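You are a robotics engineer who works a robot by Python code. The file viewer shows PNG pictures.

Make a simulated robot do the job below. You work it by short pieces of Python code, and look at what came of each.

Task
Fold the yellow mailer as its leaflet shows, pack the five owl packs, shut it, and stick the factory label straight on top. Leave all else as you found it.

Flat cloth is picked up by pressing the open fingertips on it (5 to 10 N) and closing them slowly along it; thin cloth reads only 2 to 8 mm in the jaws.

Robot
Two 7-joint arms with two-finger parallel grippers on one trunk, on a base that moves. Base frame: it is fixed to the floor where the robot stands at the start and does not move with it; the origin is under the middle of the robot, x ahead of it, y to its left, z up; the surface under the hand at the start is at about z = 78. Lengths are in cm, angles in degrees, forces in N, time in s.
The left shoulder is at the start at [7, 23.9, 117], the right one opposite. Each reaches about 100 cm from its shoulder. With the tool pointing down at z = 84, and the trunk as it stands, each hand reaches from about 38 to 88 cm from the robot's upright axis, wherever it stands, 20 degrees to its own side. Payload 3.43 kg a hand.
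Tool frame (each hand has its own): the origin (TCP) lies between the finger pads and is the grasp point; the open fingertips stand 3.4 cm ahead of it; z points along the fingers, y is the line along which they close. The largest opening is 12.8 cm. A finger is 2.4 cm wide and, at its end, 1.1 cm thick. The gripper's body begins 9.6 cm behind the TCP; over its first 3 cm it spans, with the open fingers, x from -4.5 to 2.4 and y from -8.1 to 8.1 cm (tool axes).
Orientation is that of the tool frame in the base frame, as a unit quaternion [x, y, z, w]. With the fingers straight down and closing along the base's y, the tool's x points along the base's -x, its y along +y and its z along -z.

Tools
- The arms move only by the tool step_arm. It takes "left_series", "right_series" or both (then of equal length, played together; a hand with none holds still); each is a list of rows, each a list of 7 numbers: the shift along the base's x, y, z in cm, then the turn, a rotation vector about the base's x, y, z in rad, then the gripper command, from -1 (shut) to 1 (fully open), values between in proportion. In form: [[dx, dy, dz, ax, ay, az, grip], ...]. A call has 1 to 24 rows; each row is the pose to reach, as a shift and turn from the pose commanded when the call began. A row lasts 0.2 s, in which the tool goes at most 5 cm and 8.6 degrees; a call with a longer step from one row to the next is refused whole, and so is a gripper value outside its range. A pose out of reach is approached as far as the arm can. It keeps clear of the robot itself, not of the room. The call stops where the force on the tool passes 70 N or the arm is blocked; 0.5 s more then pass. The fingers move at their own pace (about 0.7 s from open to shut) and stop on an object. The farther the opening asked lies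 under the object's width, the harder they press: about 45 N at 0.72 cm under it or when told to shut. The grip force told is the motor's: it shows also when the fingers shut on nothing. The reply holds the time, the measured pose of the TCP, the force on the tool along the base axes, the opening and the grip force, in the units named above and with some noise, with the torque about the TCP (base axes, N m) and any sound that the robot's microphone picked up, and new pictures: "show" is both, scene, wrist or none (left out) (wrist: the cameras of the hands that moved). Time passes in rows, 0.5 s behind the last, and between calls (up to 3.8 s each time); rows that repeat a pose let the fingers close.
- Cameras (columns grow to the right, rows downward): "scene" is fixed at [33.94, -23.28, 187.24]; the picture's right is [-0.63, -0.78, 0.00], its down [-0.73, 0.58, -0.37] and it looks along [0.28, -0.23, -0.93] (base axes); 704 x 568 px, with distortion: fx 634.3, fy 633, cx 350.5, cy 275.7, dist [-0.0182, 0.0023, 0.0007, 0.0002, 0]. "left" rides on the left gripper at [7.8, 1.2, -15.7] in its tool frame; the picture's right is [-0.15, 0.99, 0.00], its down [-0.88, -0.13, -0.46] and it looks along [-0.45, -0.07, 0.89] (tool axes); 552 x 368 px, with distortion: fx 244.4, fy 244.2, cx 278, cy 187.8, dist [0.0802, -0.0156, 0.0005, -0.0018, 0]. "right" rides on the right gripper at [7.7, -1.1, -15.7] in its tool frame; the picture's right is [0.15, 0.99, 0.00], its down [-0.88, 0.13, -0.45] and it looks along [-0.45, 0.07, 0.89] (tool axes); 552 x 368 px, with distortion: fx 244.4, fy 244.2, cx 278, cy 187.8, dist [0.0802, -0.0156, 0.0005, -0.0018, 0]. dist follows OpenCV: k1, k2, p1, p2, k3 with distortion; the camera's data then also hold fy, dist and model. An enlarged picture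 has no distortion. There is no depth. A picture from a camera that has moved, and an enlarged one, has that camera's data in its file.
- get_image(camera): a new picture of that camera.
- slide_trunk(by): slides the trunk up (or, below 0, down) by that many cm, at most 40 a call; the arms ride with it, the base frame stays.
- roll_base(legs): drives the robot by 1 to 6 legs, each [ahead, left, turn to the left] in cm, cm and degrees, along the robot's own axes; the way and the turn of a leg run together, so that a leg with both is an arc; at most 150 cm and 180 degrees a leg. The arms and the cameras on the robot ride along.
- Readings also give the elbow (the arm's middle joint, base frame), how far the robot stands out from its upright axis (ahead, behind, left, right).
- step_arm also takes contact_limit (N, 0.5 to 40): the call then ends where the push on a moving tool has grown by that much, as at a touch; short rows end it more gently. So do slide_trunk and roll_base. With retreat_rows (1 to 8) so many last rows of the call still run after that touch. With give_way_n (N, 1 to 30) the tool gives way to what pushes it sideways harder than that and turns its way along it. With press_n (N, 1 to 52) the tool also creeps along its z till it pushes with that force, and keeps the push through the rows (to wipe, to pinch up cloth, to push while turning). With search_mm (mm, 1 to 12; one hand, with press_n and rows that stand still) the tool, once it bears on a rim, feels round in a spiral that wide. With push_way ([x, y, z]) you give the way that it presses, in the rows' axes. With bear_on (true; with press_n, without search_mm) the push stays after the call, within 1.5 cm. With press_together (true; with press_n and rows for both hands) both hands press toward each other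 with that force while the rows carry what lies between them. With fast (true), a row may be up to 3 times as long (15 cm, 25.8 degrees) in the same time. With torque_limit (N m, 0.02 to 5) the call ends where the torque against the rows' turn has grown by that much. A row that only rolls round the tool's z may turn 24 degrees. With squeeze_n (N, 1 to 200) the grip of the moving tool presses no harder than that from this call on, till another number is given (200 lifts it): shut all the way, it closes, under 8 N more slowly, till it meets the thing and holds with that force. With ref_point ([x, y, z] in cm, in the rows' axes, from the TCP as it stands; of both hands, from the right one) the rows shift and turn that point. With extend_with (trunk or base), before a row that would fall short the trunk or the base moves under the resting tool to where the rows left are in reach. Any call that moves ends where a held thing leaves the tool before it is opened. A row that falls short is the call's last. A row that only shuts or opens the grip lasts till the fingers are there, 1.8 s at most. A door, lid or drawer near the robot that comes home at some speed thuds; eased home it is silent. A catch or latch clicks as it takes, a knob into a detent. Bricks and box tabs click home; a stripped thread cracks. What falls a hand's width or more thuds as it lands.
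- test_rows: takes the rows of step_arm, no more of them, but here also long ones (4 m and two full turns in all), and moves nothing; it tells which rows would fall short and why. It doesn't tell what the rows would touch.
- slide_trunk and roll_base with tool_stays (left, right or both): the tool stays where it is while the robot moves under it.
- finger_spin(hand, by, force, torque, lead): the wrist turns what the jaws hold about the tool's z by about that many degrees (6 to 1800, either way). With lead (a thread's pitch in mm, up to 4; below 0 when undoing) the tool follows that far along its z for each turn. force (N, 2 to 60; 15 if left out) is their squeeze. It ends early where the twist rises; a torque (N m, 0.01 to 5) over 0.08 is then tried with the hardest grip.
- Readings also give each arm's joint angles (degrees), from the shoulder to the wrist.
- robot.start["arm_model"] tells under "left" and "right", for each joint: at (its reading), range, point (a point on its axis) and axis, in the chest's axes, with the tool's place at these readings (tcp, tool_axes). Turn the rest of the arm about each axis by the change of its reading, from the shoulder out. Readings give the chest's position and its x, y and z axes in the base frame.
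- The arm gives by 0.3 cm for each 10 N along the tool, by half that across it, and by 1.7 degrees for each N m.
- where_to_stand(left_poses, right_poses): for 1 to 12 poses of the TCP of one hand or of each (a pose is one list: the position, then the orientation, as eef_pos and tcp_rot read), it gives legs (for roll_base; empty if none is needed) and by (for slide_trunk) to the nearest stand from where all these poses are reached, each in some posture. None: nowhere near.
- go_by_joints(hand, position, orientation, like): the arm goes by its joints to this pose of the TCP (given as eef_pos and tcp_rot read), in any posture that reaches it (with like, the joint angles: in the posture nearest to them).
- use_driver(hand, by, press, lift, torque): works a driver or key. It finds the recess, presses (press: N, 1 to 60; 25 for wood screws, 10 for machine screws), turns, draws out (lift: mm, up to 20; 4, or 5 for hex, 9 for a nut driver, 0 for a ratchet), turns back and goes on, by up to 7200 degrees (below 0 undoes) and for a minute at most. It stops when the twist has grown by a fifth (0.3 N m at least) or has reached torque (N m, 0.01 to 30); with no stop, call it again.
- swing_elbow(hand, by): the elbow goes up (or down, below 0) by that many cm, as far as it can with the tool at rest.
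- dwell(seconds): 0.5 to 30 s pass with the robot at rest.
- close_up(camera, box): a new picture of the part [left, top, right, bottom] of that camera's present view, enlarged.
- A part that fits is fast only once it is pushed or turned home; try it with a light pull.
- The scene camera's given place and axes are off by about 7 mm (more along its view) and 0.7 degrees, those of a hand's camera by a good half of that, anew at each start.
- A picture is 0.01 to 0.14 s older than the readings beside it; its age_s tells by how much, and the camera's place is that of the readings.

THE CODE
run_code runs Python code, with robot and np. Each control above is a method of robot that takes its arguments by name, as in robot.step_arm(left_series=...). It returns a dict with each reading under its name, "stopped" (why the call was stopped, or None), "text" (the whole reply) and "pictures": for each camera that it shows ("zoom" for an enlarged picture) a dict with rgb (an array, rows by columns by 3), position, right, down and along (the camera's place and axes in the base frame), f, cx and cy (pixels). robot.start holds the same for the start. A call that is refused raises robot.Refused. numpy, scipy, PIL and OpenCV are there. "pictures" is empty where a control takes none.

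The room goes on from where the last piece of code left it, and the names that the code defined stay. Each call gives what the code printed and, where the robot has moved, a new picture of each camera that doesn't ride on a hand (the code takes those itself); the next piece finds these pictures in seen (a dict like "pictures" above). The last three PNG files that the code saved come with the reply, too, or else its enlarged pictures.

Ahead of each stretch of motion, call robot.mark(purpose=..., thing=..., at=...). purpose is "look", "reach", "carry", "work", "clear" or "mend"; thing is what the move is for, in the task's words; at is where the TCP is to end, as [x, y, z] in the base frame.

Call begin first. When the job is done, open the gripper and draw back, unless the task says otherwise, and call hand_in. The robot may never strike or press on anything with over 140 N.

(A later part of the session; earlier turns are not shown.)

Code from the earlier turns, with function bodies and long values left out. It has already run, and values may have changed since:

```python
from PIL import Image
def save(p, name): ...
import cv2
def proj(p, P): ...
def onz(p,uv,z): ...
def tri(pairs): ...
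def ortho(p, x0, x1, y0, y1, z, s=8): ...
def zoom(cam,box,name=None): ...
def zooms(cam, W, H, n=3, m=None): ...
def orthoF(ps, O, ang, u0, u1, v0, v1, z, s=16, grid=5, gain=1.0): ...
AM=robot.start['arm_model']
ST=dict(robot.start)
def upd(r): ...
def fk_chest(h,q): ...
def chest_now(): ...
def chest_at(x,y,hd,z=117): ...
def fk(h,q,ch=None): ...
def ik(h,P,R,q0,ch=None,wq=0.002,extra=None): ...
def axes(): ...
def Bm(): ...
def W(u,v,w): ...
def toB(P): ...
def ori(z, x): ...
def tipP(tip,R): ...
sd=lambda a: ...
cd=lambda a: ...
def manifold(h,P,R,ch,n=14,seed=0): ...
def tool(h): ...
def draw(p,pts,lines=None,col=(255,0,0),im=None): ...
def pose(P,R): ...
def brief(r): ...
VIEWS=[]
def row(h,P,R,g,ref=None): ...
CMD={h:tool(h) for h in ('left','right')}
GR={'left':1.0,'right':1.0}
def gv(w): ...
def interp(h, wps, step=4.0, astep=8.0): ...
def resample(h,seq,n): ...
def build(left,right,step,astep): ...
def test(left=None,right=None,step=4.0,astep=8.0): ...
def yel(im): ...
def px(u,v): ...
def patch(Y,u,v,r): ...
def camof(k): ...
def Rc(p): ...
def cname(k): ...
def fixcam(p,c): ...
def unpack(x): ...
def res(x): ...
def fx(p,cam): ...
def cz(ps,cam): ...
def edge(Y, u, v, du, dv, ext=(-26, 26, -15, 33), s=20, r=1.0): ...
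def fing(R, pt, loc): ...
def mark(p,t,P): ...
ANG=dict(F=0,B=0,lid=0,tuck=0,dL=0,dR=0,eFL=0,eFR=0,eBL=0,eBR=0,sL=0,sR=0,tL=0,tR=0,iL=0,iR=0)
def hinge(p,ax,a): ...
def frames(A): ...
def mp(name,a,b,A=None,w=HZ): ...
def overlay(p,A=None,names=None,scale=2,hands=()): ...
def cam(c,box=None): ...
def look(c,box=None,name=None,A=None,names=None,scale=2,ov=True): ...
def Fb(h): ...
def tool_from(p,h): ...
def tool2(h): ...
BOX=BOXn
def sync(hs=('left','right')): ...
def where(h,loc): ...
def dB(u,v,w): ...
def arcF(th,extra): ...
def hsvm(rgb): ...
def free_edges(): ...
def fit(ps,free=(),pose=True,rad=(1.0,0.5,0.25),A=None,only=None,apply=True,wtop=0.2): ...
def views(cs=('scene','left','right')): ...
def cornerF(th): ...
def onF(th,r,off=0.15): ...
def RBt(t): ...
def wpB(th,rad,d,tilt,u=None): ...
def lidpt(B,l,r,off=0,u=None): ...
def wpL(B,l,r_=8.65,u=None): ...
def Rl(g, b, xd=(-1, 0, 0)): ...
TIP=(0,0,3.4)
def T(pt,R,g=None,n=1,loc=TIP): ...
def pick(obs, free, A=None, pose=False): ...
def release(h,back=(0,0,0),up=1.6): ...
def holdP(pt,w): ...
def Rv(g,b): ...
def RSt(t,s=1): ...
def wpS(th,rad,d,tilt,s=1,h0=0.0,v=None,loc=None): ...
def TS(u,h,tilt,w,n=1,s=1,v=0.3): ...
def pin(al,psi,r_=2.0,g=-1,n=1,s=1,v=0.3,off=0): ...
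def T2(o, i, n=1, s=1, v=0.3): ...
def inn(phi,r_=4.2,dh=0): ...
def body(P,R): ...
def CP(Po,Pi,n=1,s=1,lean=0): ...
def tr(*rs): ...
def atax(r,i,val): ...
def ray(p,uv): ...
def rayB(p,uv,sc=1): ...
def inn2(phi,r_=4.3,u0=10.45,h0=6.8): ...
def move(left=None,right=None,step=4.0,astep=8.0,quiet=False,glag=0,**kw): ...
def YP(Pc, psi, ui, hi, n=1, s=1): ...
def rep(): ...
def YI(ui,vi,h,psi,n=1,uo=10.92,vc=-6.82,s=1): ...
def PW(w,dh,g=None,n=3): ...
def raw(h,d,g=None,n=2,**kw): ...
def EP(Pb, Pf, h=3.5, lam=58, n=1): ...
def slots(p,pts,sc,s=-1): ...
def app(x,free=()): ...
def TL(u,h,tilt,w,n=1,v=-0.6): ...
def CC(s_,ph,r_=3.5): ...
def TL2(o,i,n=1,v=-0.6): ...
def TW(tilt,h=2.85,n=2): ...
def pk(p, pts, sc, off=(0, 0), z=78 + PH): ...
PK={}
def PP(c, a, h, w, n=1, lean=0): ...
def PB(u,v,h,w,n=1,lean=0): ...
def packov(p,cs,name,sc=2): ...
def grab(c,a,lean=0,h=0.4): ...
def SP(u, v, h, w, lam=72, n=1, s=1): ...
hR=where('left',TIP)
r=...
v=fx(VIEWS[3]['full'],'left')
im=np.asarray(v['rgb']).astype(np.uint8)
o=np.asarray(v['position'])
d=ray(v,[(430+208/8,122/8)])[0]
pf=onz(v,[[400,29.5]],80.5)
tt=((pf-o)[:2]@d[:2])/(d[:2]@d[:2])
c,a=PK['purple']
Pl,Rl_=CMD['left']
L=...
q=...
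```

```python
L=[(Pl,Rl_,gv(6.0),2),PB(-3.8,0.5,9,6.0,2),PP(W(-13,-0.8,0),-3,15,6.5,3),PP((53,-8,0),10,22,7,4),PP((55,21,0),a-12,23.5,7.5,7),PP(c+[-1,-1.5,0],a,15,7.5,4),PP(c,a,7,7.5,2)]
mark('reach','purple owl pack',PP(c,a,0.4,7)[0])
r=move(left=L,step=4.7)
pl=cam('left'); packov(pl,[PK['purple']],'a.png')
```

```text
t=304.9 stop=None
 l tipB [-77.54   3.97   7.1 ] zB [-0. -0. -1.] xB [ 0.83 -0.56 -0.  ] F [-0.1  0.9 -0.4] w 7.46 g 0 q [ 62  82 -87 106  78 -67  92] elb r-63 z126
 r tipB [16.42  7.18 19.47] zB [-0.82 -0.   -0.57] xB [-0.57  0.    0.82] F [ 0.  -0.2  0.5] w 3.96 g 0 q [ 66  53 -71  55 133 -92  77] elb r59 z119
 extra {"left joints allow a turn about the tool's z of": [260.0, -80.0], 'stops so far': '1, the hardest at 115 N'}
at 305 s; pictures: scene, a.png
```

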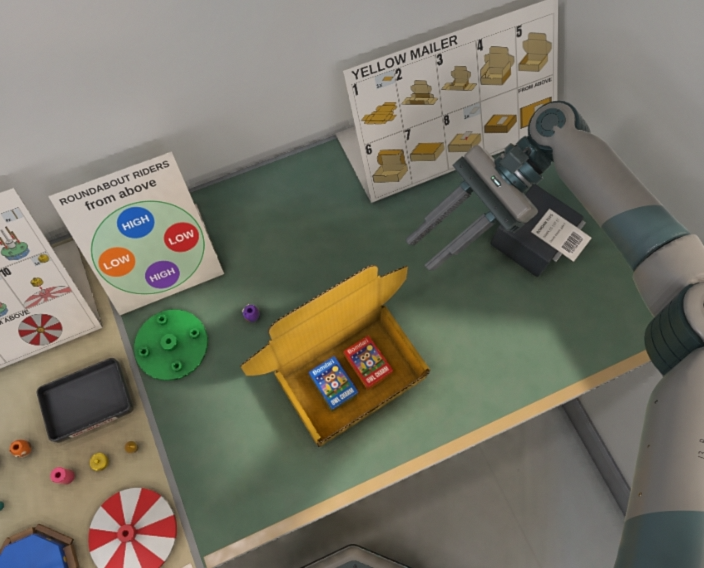

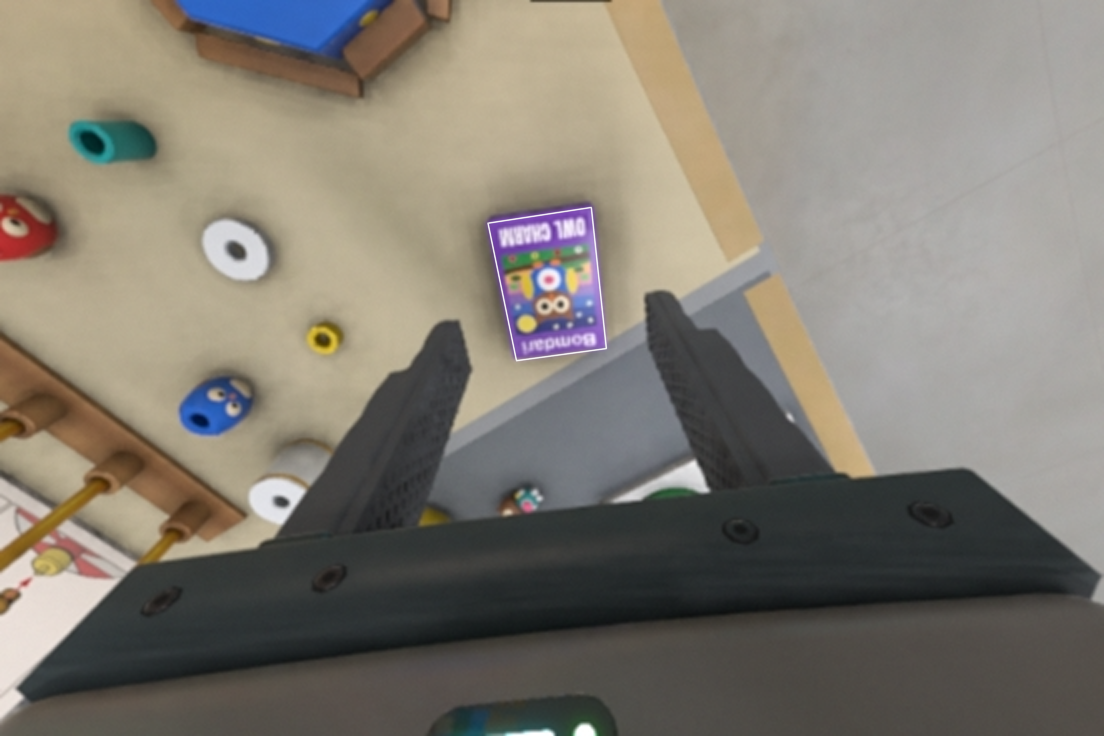

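```python
r=move(left=[PP(c,a,2,6.8,2),PP(c,a,0.4,6.4,2),PP(c,a,0.4,0,3)])
if 4.6<ST['left_gripper_width']<5.4:
    L=[PP(c,a,5,0,2),PP(c+[-1,-1,0],a,16,0,3),PP((56,24,0),a-10,24,0,4),PP((53,-8,0),10,22,0,7),PP(W(-13,-0.8,0),-3,13,0,5),PB(-4.5,0.5,9.0,0,3),PB(-3.5,0.7,6.8,0,2),PB(-3.5,0.7,4.4,0,2),PB(-3.5,0.7,3.72,0,2)]
    if test(left=L,step=4.7):
        mark('carry','purple owl pack',L[-1][0]); r=move(left=L,step=4.7)
        pl=look('left',None,'a.png'); pr=look('right',[150,0,400,230],'b.png',scale=1.5)
```

```text
t=307.7 stop=None
 l tipB [-77.67   3.81   0.43] zB [-0. -0. -1.] xB [ 0.83 -0.56  0.  ] F [-0.1 -0.6 -0.6] w 5.04 g 16 q [ 56  77 -89 100  75 -60  92] elb r-62 z123
 r tipB [16.42  7.19 19.47] zB [-0.82 -0.   -0.57] xB [-0.57  0.    0.82] F [ 0.1 -0.7 -0.6] w 3.96 g 0 q [ 66  53 -71  55 133 -92  77] elb r59 z119
 extra {'left_mean force': [0.2, -0.44, -0.16], 'right_mean force': [-0.04, -0.02, 0.0], "left joints allow a turn about the tool's z of": [260.0, -80.0], 'stops so far': '1, the hardest at 115 N'}
test(30 rows): every row is in reach
t=314.7 stop=None
 l tipB [-3.64  0.65  3.9 ] zB [-0.01  0.01 -1.  ] xB [-0.   -1.   -0.01] F [-1.8  0.6  2.3] w 5.04 g 17 q [ 68  -9 -93  72  68 -84  92] elb r-11 z114
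 r tipB [16.51  7.12 19.44] zB [-0.82 -0.   -0.57] xB [-0.57  0.    0.82] F [-0.5 -0.2  0.7] w 3.96 g 0 q [ 66  53 -71  56 133 -92  78] elb r59 z119
 extra {"left joints allow a turn about the tool's z of": [260.0, -100.0], 'stops so far': '1, the hardest at 115 N'}
at 315 s; pictures: scene, a.png, b.png
```

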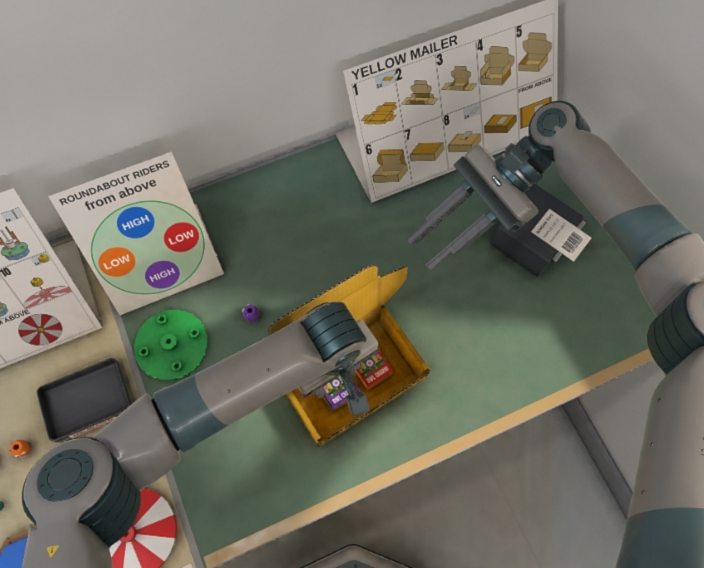

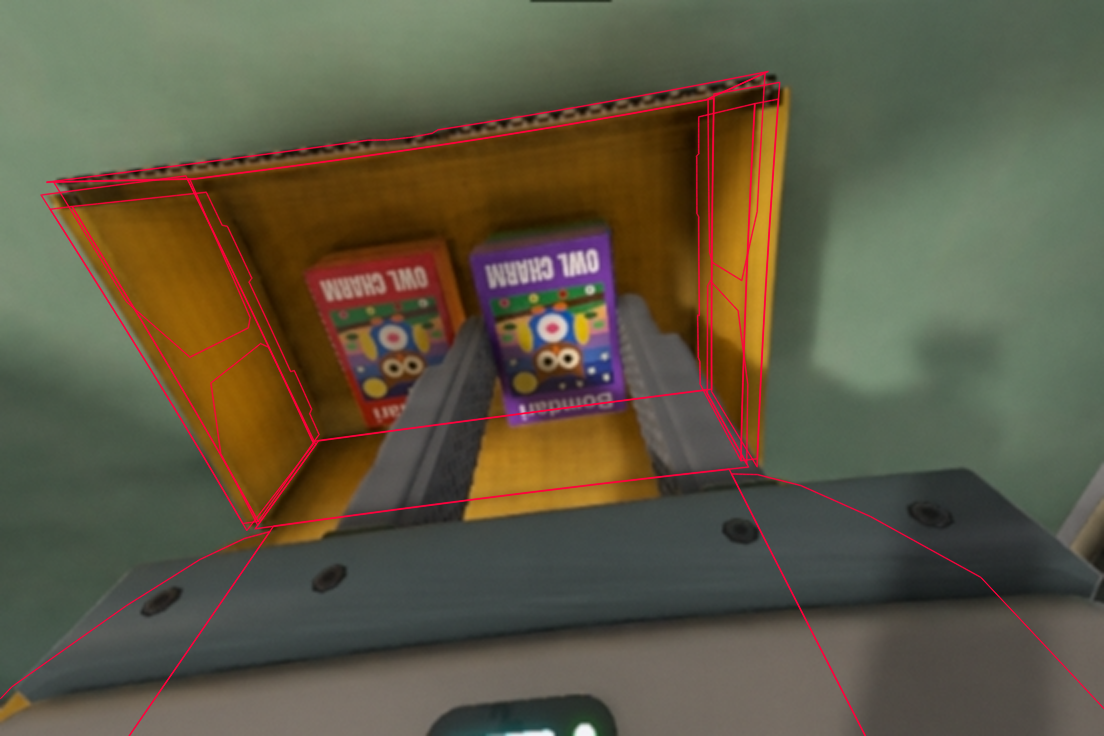

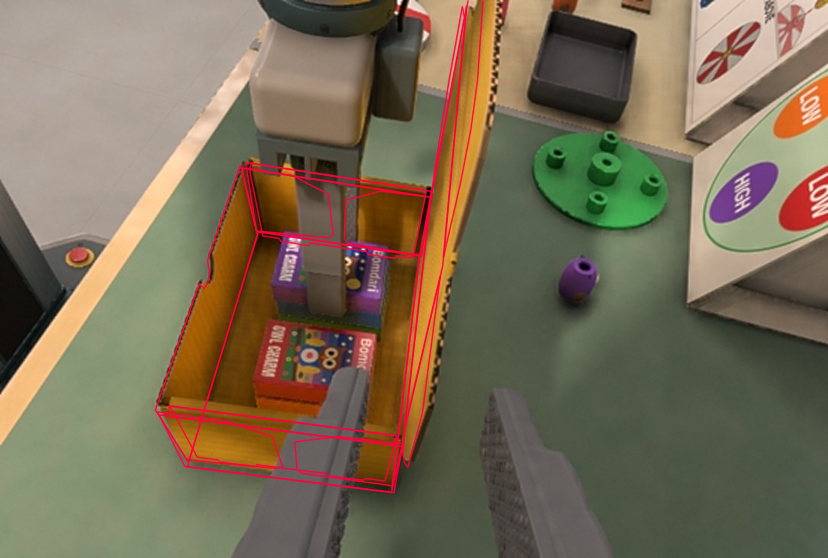

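```python
BOX['O']=W(-0.22,0,0); ANG.update(B=86,lid=-0.5)
pr=look('right',[240,0,340,200],'b.png',scale=1.5); ps=look('scene',[330,255,440,385],'c.png',scale=1.5)
```

```text
at 315 s; pictures: b.png, c.png
```

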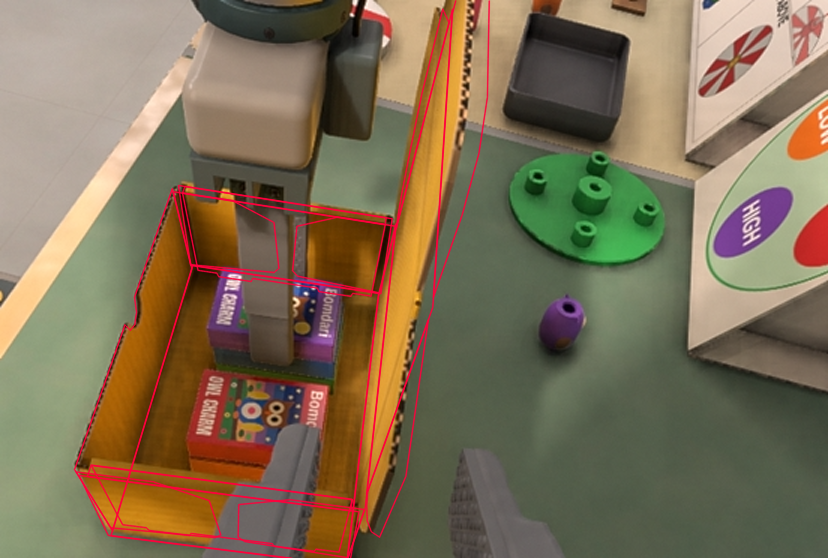

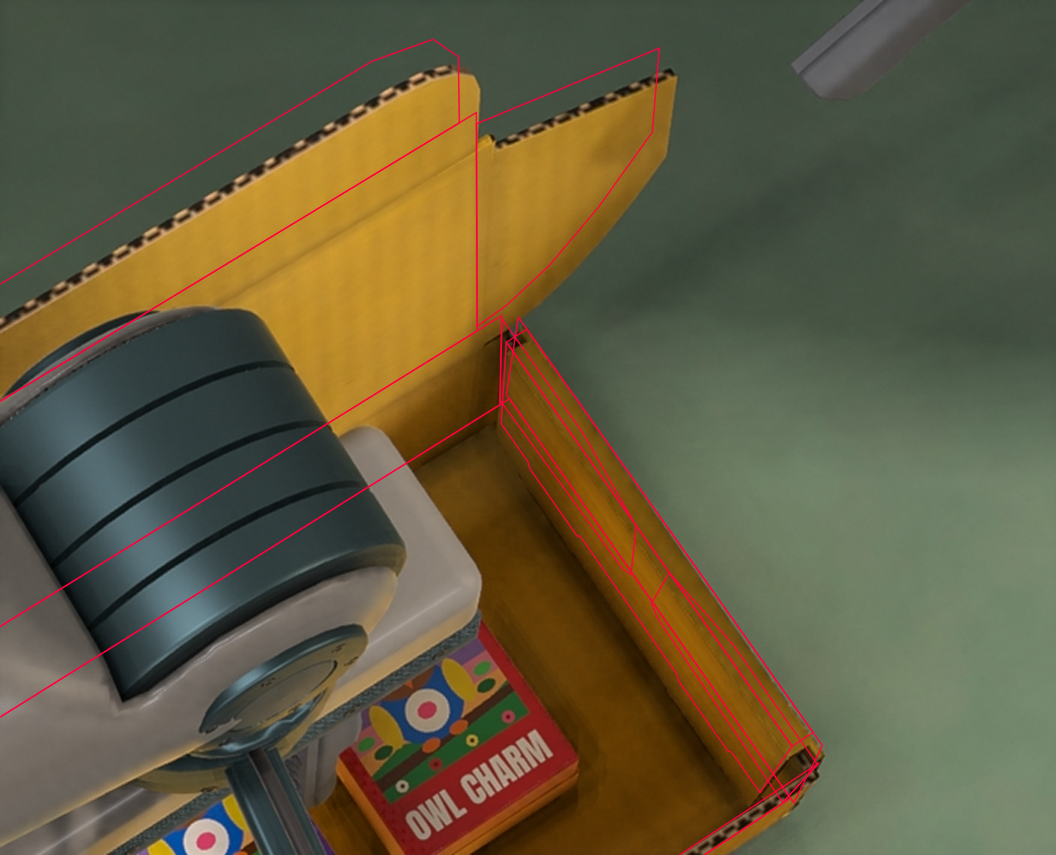

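```python
ANG.update(B=87.7,lid=0)
Pl,Rl_=CMD['left']
Rm=ori([sd(22),0,-cd(22)],[cd(22)*sd(45),-cd(45),sd(22)*sd(45)])
L=[(Pl,Rl_,gv(6.0),2),PB(-3.6,0.5,9.5,6.0,2),PB(-10,-0.5,17,3,3),T((-14,3,23.5),Rm,gv(0.5),6),SP(12,9.2,25.5,0.1,55,7,-1),SP(5.5,9.1,24.1,0.1,55,3,-1)]
Rw=[SP(16.5,7.25,19.5,4,55,6),SP(12,7.25,17.2,3,55,6),SP(6.9,7.25,14.6,2,55,7),SP(6.9,7.25,14.6,1.0,55,4)]
tk=[(5.5,7.1,23.85),(5.5,5.8,22.9),(5.5,5.0,21.45),(5.5,4.2,20.4),(5.5,3.7,19.6)]
test(left=L+[SP(*x,0.1,55,2,-1) for x in tk]+[SP(14.7,8.9,14.2,0.1,55,3,-1),SP(6.6,7.1,14.2,0.1,55,3,-1)],right=Rw)
q=np.array(ST['left_joint angles'])
for w_ in L[1:]+[SP(14.7,8.9,14.2,0.1,55,3,-1),SP(6.6,7.1,14.2,0.1,55,3,-1)]:
    q,e1,e2,pts=ik('left',w_[0],w_[1],q); print(q.round(0),round(e1,2),pts[3].round(0),pts[5].round(0))
print(AM['left']['range'])
```

```text
test(40 rows): every row is in reach
[ 72.  -8. -90.  76.  72. -88.  94.] 0.0 [ 56.  -3. 117.] [ 53. -36. 115.]
[ 77.   1. -86.  93.  77. -94. 101.] 0.0 [ 59.   3. 120.] [ 53. -30. 122.]
[ 70.  18. -70. 109.  74. -86. 139.] 0.0 [ 61.  16. 117.] [ 58. -16. 127.]
[ 51.  25. -52. 105.  76. -62. 160.] 0.0 [ 55.  23. 107.] [ 65.  -7. 119.]
[ 52.  17. -55.  99.  71. -61. 162.] 0.0 [ 55.  17. 106.] [ 64. -13. 118.]
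[ 42.  27. -54. 100.  76. -54. 147.] 0.0 [ 51.  26. 102.] [ 65.  -4. 108.]
[ 43.  18. -57.  97.  68. -54. 154.] 0.0 [ 51.  19. 101.] [ 62. -12. 108.]
[[-66.0, 170.0], [-23.0, 147.0], [-147.0, 147.0], [2.0, 144.0], [-164.0, 164.0], [-115.0, 115.0], [-172.0, 172.0]]
at 315 s; pictures: scene
```

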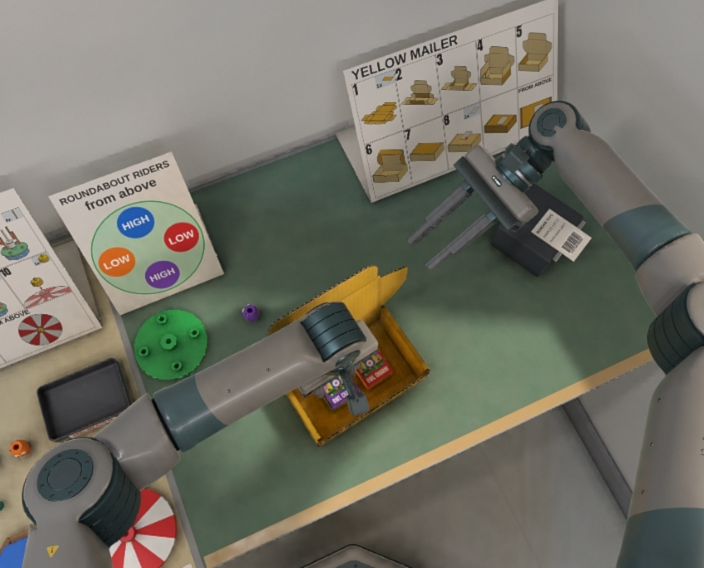

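```python
POLE=np.array([59.5,18.7,96.2])
def dpole(pts):
    best=99
    for a_,b_ in((pts[2],pts[3]),(pts[3],pts[5])):
        X=a_+(b_-a_)*np.linspace(0,1,30)[:,None]; d=X-POLE; d[:,2]=np.maximum(d[:,2],0); best=min(best,np.linalg.norm(d,axis=1).min())
    return best
for lam in(55,45):
  for nm,w_ in(('tuck',SP(5.5,9.1,24.1,0.1,lam,3,-1)),('tuck end',SP(5.5,3.7,19.6,0.1,lam,3,-1)),('dust0',SP(14.7,8.9,14.2,0.1,lam,3,-1)),('dust90',SP(10.5,5.7,14.2,0.1,lam,3,-1)),('dust1',SP(6.6,7.1,14.2,0.1,lam,3,-1))):
    for ez in(104,108,112,116):
        q,e1,e2,pts=ik('left',w_[0],w_[1],[50,20,-60,100,70,-60,155],extra=lambda q,pts:[0.3*(pts[3][2]-ez)],wq=0.0005)
        print(lam,nm,ez,q.round(0),round(e1,2),pts[3].round(0),'pole %.1f'%dpole(pts))
```

```text
55 tuck 104 [ 49.  14. -50.  99.  69. -65. 160.] 0.0 [ 54.  16. 104.] pole 10.0
55 tuck 108 [ 56.  19. -60.  99.  73. -56. 163.] 0.0 [ 57.  18. 108.] pole 12.2
55 tuck 112 [ 62.  22. -70.  99.  77. -48. 166.] 0.0 [ 59.  20. 112.] pole 15.8
55 tuck 116 [ 69.  23. -80.  99.  81. -40. 168.] 0.0 [ 60.  20. 116.] pole 19.9
55 tuck end 104 [ 49.  20. -62. 106.  65. -55. 168.] 0.0 [ 54.  19. 104.] pole 9.7
55 tuck end 108 [ 55.  22. -71. 106.  67. -47. 172.] 0.04 [ 56.  21. 108.] pole 12.1
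55 tuck end 112 [ 60.  23. -77. 105.  70. -42. 172.] 0.34 [ 58.  21. 110.] pole 14.5
55 tuck end 116 [ 66.  24. -85. 104.  75. -35. 172.] 0.62 [ 59.  21. 114.] pole 17.7
55 dust0 104 [ 45.  29. -60. 100.  79. -50. 149.] 0.0 [ 52.  27. 104.] pole 9.6
55 dust0 108 [ 53.  32. -71. 100.  83. -41. 151.] 0.0 [ 55.  28. 108.] pole 11.8
55 dust0 112 [ 61.  34. -83. 100.  87. -33. 152.] 0.0 [ 57.  28. 112.] pole 14.4
55 dust0 116 [ 68.  34. -94. 100.  92. -25. 152.] 0.0 [ 59.  28. 116.] pole 16.9
55 dust90 104 [ 47.  26. -65. 103.  71. -47. 158.] 0.0 [ 53.  25. 104.] pole 9.8
55 dust90 108 [ 55.  29. -76. 103.  74. -39. 162.] 0.0 [ 56.  25. 108.] pole 12.0
55 dust90 112 [ 62.  30. -87. 103.  76. -31. 166.] 0.0 [ 58.  25. 112.] pole 14.8
55 dust90 116 [ 69.  29. -97. 103.  77. -23. 170.] 0.0 [ 60.  25. 116.] pole 17.7
55 dust1 104 [ 49.  21. -66.  97.  71. -47. 157.] 0.0 [ 54.  21. 104.] pole 9.6
55 dust1 108 [ 56.  23. -76.  97.  74. -39. 161.] 0.0 [ 56.  21. 108.] pole 12.1
55 dust1 112 [ 63.  24. -87.  97.  77. -31. 165.] 0.0 [ 58.  21. 112.] pole 15.3
55 dust1 116 [ 70.  24. -97.  97.  79. -23. 169.] 0.0 [ 60.  21. 116.] pole 18.7
45 tuck 104 [ 49.   7. -44.  97.  61. -82. 161.] 0.0 [ 53.  11. 104.] pole 12.6
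45 tuck 108 [ 56.  13. -55.  97.  68. -72. 166.] 0.0 [ 57.  14. 108.] pole 13.0
45 tuck 112 [ 63.  17. -65.  97.  73. -64. 169.] 0.0 [ 59.  16. 112.] pole 16.1
45 tuck 116 [ 69.  19. -74.  97.  77. -56. 172.] 0.0 [ 60.  17. 116.] pole 19.9
45 tuck end 104 [ 50.  14. -58. 105.  61. -71. 171.] 0.0 [ 54.  15. 104.] pole 10.2
45 tuck end 108 [ 54.  16. -63. 104.  64. -66. 172.] 0.23 [ 56.  16. 106.] pole 11.2
45 tuck end 112 [ 58.  18. -68. 103.  68. -61. 172.] 0.58 [ 57.  17. 109.] pole 13.0
45 tuck end 116 [ 64.  20. -76. 102.  73. -54. 172.] 0.93 [ 59.  18. 112.] pole 16.2
45 dust0 104 [ 47.  25. -57. 101.  70. -64. 156.] 0.0 [ 53.  24. 104.] pole 10.0
45 dust0 108 [ 54.  28. -68. 101.  74. -56. 160.] 0.0 [ 56.  25. 108.] pole 12.6
45 dust0 112 [ 61.  30. -78. 101.  78. -48. 162.] 0.0 [ 58.  26. 112.] pole 15.6
45 dust0 116 [ 68.  31. -89. 101.  81. -40. 164.] 0.0 [ 59.  26. 116.] pole 18.6
45 dust90 104 [ 48.  22. -62. 103.  65. -62. 164.] 0.0 [ 54.  21. 104.] pole 9.9
45 dust90 108 [ 55.  25. -72. 103.  68. -54. 168.] 0.0 [ 56.  22. 108.] pole 12.5
45 dust90 112 [ 62.  26. -82. 103.  71. -46. 172.] 0.0 [ 58.  23. 112.] pole 15.7
45 dust90 116 [ 68.  26. -89. 102.  75. -40. 172.] 0.26 [ 60.  23. 115.] pole 18.4
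45 dust1 104 [ 49.  16. -62.  97.  64. -63. 163.] 0.0 [ 54.  17. 104.] pole 9.7
45 dust1 108 [ 56.  19. -72.  97.  68. -54. 167.] 0.0 [ 57.  18. 108.] pole 12.2
45 dust1 112 [ 63.  21. -82.  97.  72. -47. 171.] 0.0 [ 59.  19. 112.] pole 15.8
45 dust1 116 [ 69.  21. -90.  96.  76. -40. 172.] 0.15 [ 60.  19. 116.] pole 19.2
at 315 s; pictures: none, as the robot has not moved
```

```python
def SP(u,v,h,w,lam=55,n=1,s=1,yaw=0):
    f=np.array([-s*cd(yaw),-sd(yaw),0]); R=ori(f*sd(lam)-[0,0,cd(lam)],f*cd(lam)+[0,0,sd(lam)]); return (fing(R,(s*u,v,h),TIP),R,gv(w) if w>0 else -1,n)
L=[(Pl,Rl_,gv(6.0),2),PB(-3.6,0.5,9.5,6.0,2),PB(-10,-0.5,17,3,3),T((-14,3,23.5),Rm,gv(0.5),6),SP(12,10,25.5,0.1,55,6,-1,10),SP(5.5,9.2,24.1,0.1,55,3,-1,10)]
mark('reach','lid and tuck flap of the yellow mailer',L[-1][0])
r=move(left=L,right=Rw,squeeze_n=20); print(ST['left_elbow'],dpole(fk('left',np.array(ST['left_joint angles']))[2]))
pl=look('left',None,'a.png'); pr=look('right',None,'b.png')
```

```text
t=320.9 stop=None
 l tipB [-5.71  9.04 24.09] zB [ 0.8  -0.14 -0.58] xB [ 0.57 -0.1   0.82] F [0.2 0.3 0.4] w 0.00 g 35 q [ 56  17 -58  92  85 -62 147] elb r-30 z109
 r tipB [ 6.88  7.24 14.79] zB [-0.82  0.   -0.58] xB [-0.58 -0.    0.82] F [-0.1 -0.6  0.6] w 0.93 g 0 q [ 60  52 -72  70 131 -77  84] elb r59 z116
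 extra {"left joints allow a turn about the tool's z of": [310.0, -30.0], "right joints allow a turn about the tool's z of": [100.0, -260.0], 'stops so far': '1, the hardest at 115 N'}
[56.63, 16.88, 108.52] 12.595006263647367
at 321 s; pictures: scene, a.png, b.png
```

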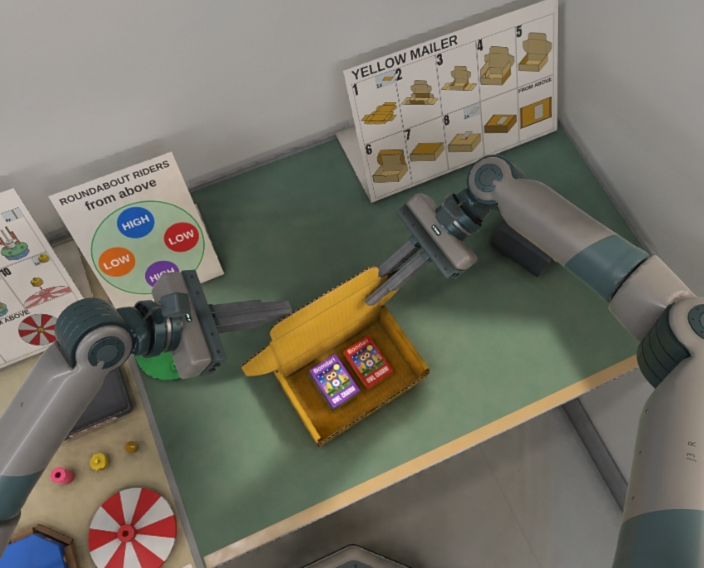

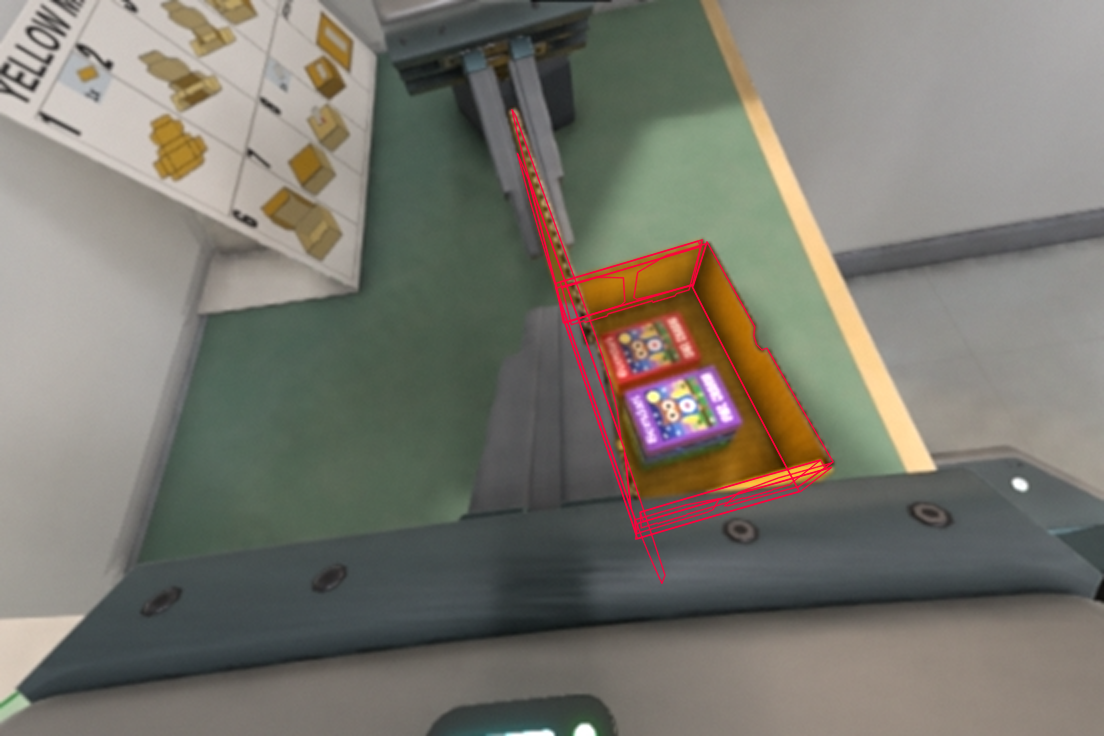

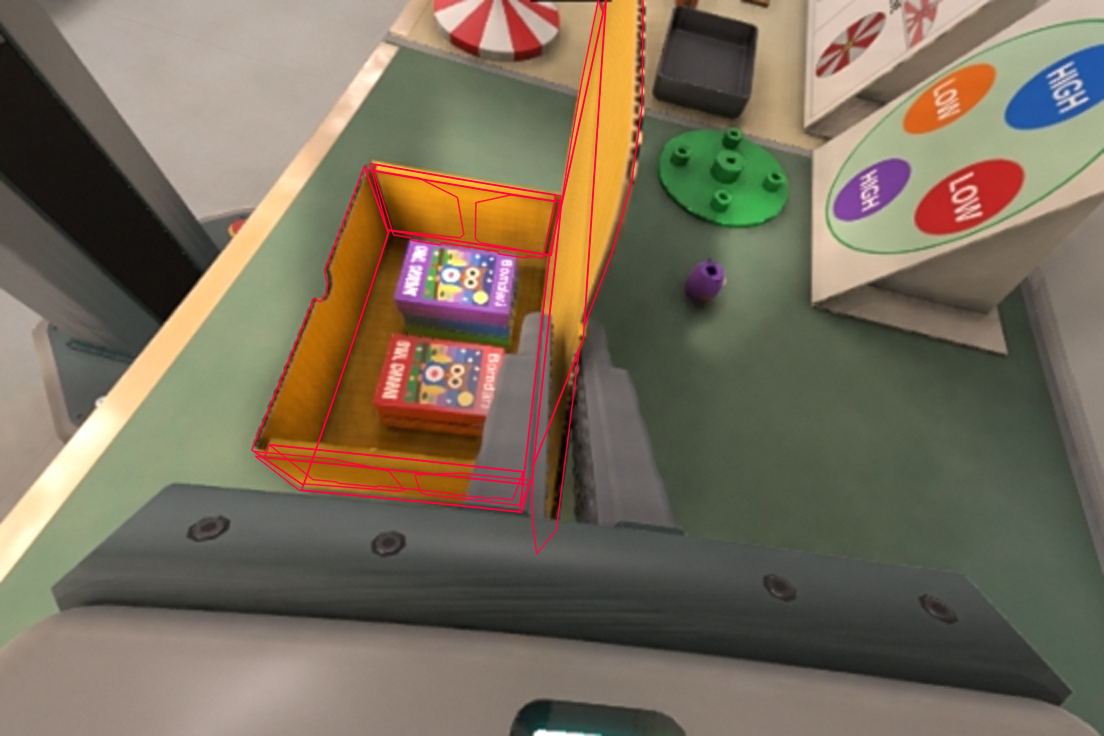

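```python
import inspect
print(BOX if 'BOX' in globals() else None)
print(CMD)
p=robot.get_image(camera='scene'); 
from PIL import Image
Image.fromarray(p['pictures']['scene']['rgb']).save('s.png')
for c in ['left','right']:
    Image.fromarray(robot.get_image(camera=c)['pictures'][c]['rgb']).resize((1104,736)).save(c+'.png')
```

```text
{'O': array([ 52.278, -39.752,  78.   ]), 'ang': np.float64(-6.071302091020502)}
{'left': (array([ 62.78 , -32.579, 104.05 ]), array([[-0.159, -0.961, -0.227],
       [-0.551,  0.277, -0.787],
       [ 0.819, -0.   , -0.574]])), 'right': (array([ 58.463, -50.149,  94.55 ]), array([[ 0.061,  0.994,  0.087],
       [ 0.57 , -0.106,  0.815],
       [ 0.819,  0.   , -0.574]]))}
at 321 s; pictures: s.png, left.png, right.png
```

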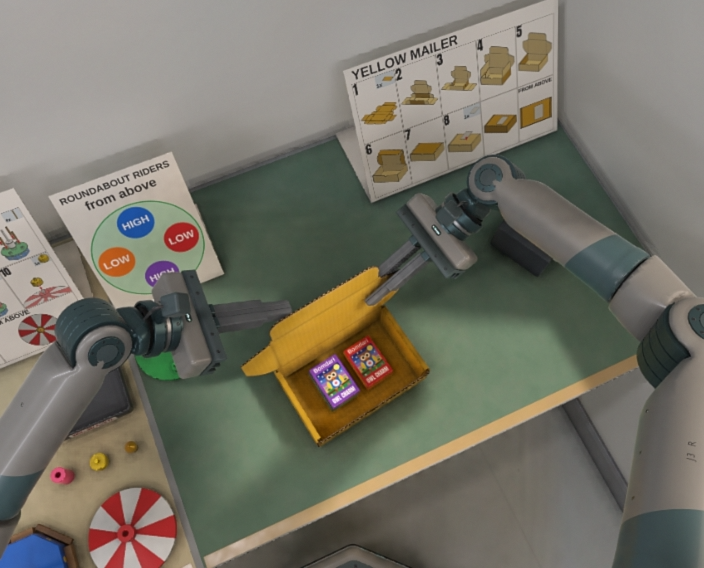

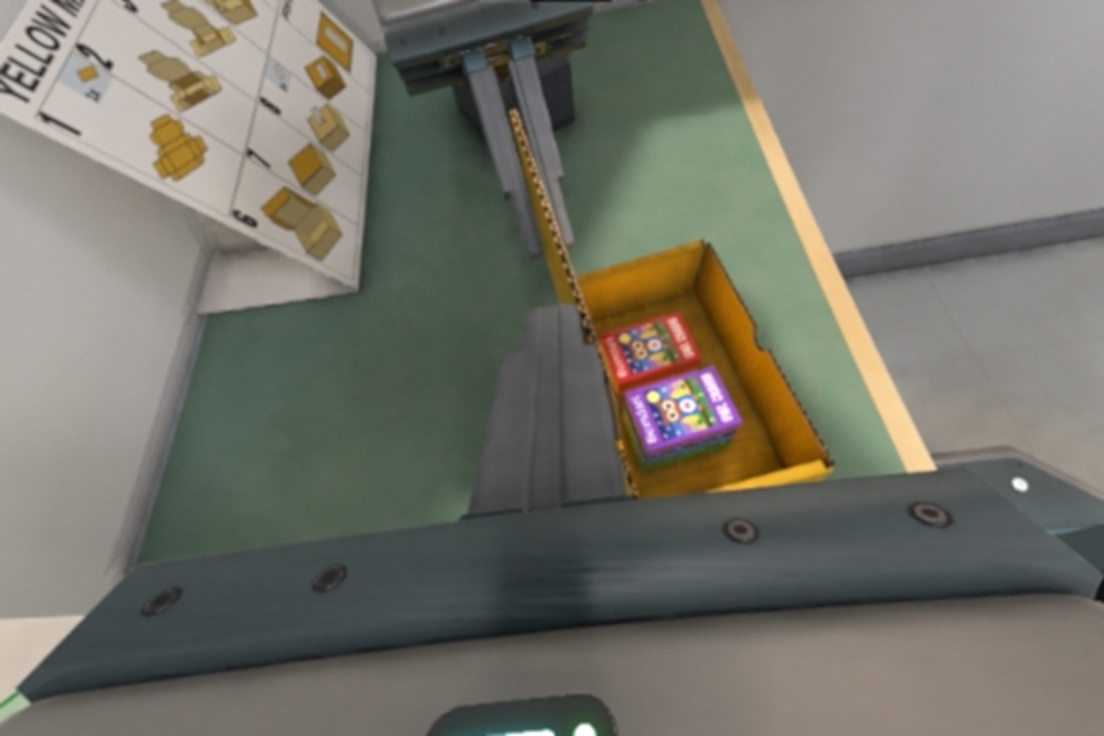

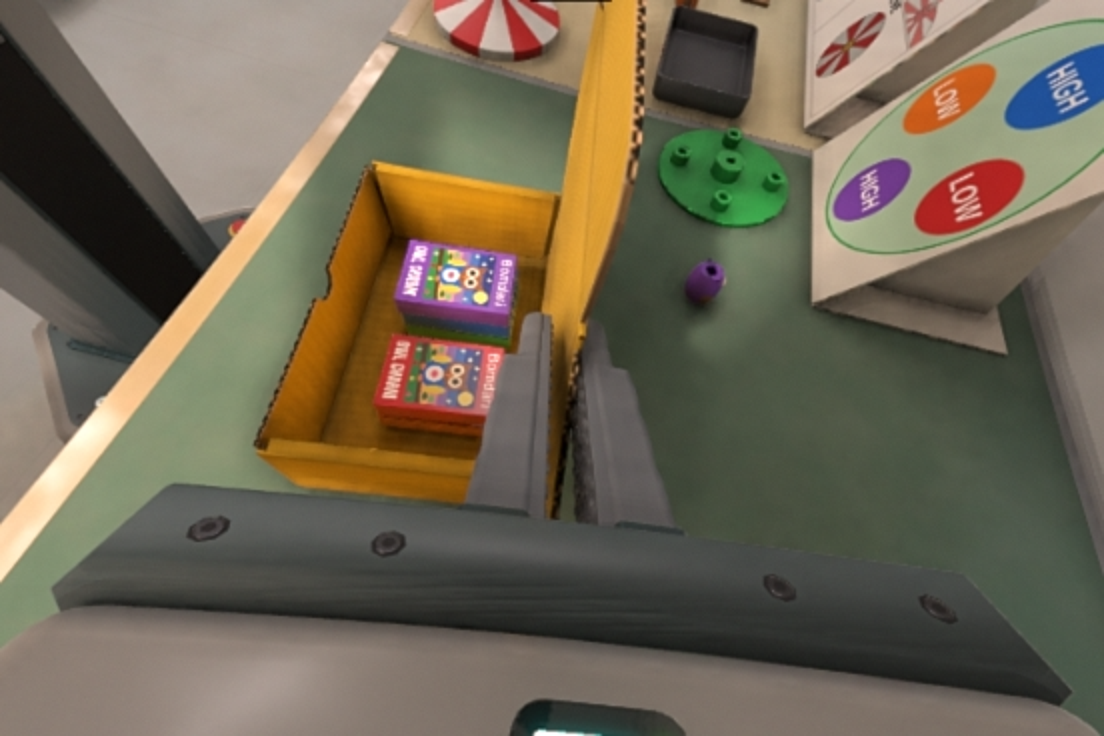

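```python
look('scene',[365,75,565,205],'a.png',ov=False,scale=2)
look('scene',[235,250,445,450],'b.png',scale=2)
print(ANG)
brief({})
```

```text
{'F': np.float64(85.81586340483298), 'B': 87.7, 'lid': 0, 'tuck': 0, 'dL': 0, 'dR': 0, 'eFL': 90, 'eFR': 90, 'eBL': 90, 'eBR': 90, 'sL': 90, 'sR': 90, 'tL': 90, 'tR': 90, 'iL': 90, 'iR': 90}
t=320.9 stop=None
 l tipB [-5.71  9.04 24.09] zB [ 0.8  -0.14 -0.58] xB [ 0.57 -0.1   0.82] F [0.2 0.3 0.4] w 0.00 g 35 q [ 56  17 -58  92  85 -62 147] elb r-30 z109
 r tipB [ 6.88  7.24 14.79] zB [-0.82  0.   -0.58] xB [-0.58 -0.    0.82] F [-0.1 -0.6  0.6] w 0.93 g 0 q [ 60  52 -72  70 131 -77  84] elb r59 z116
at 321 s; pictures: a.png, b.png
```

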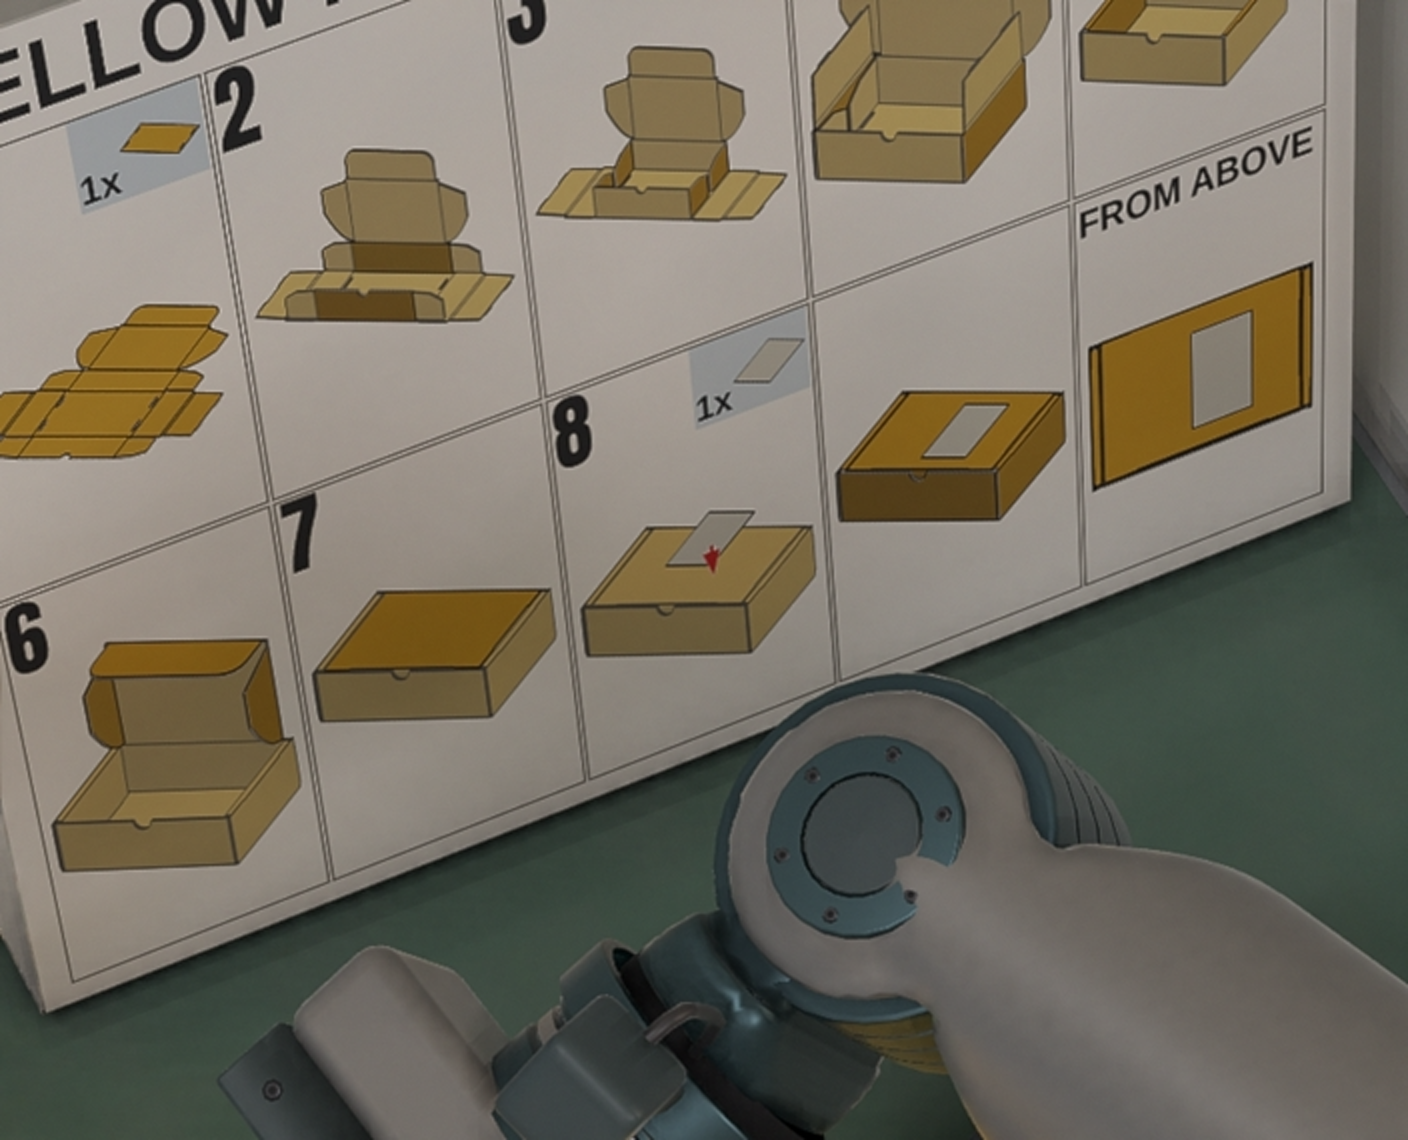

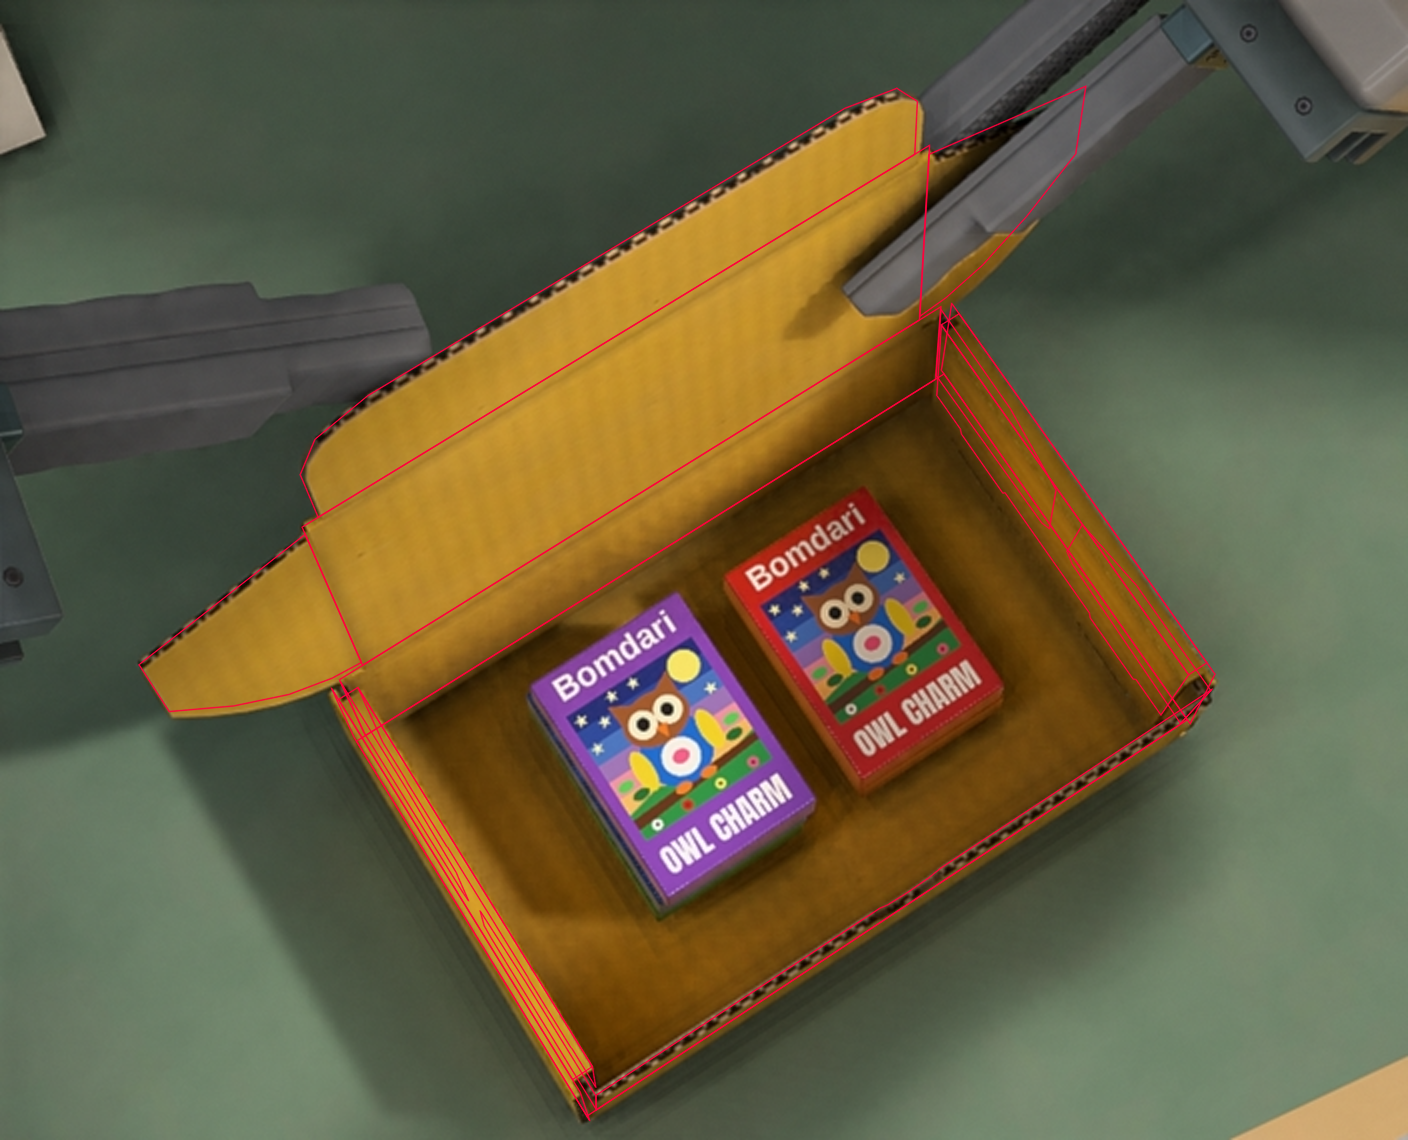

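```python
mark('work','yellow mailer: hold the lid',CMD['right'][0])
r=move(right=[(CMD['right'][0],CMD['right'][1],-1,1)],squeeze_n=20)
wp=[SP(5.5,7.1,23.85,0,55,2,-1,10),SP(5.5,5.8,22.9,0,55,2,-1,10),SP(5.5,5.0,21.45,0,55,2,-1,10)]
mark('work','yellow mailer: fold the tuck flap',wp[-1][0])
r=move(left=wp,contact_limit=15)
look('right',name='a.png'); look('left',name='b.png',ov=False); look('scene',[235,230,445,430],'c.png',ov=False,scale=1)
```

```text
t=322.0 stop=None
 l tipB [-5.74  9.05 24.08] zB [ 0.8  -0.14 -0.58] xB [ 0.57 -0.1   0.82] F [-1.1 -0.6  0.7] w 0.00 g 35 q [ 56  17 -58  92  85 -62 147] elb r-30 z109
 r tipB [ 6.88  7.31 14.68] zB [-0.82  0.   -0.57] xB [-0.57  0.    0.82] F [-0.5  0.5  0.3] w 0.28 g 19 q [ 60  52 -72  70 131 -77  84] elb r59 z116
 extra {'left_mean force': [-0.29, -0.03, -0.02], 'right_mean force': [-0.03, -0.19, 0.51], "right joints allow a turn about the tool's z of": [100.0, -260.0], 'stops so far': '1, the hardest at 115 N'}
t=325.5 stop=None
 l tipB [-5.73  4.84 21.91] zB [ 0.81 -0.14 -0.57] xB [ 0.56 -0.1   0.82] F [2.4 0.5 8.1] w 0.00 g 35 q [ 52  18 -59  99  80 -59 151] elb r-31 z106
 r tipB [ 6.8   7.11 14.6 ] zB [-0.82 -0.   -0.57] xB [-0.57 -0.02  0.82] F [-1.1 -2.3 -0.6] w 0.32 g 17 q [ 60  52 -72  70 131 -77  83] elb r59 z116
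 extra {"left joints allow a turn about the tool's z of": [320.0, -20.0], 'stops so far': '1, the hardest at 115 N'}
at 326 s; pictures: scene, a.png, b.png, c.png
```

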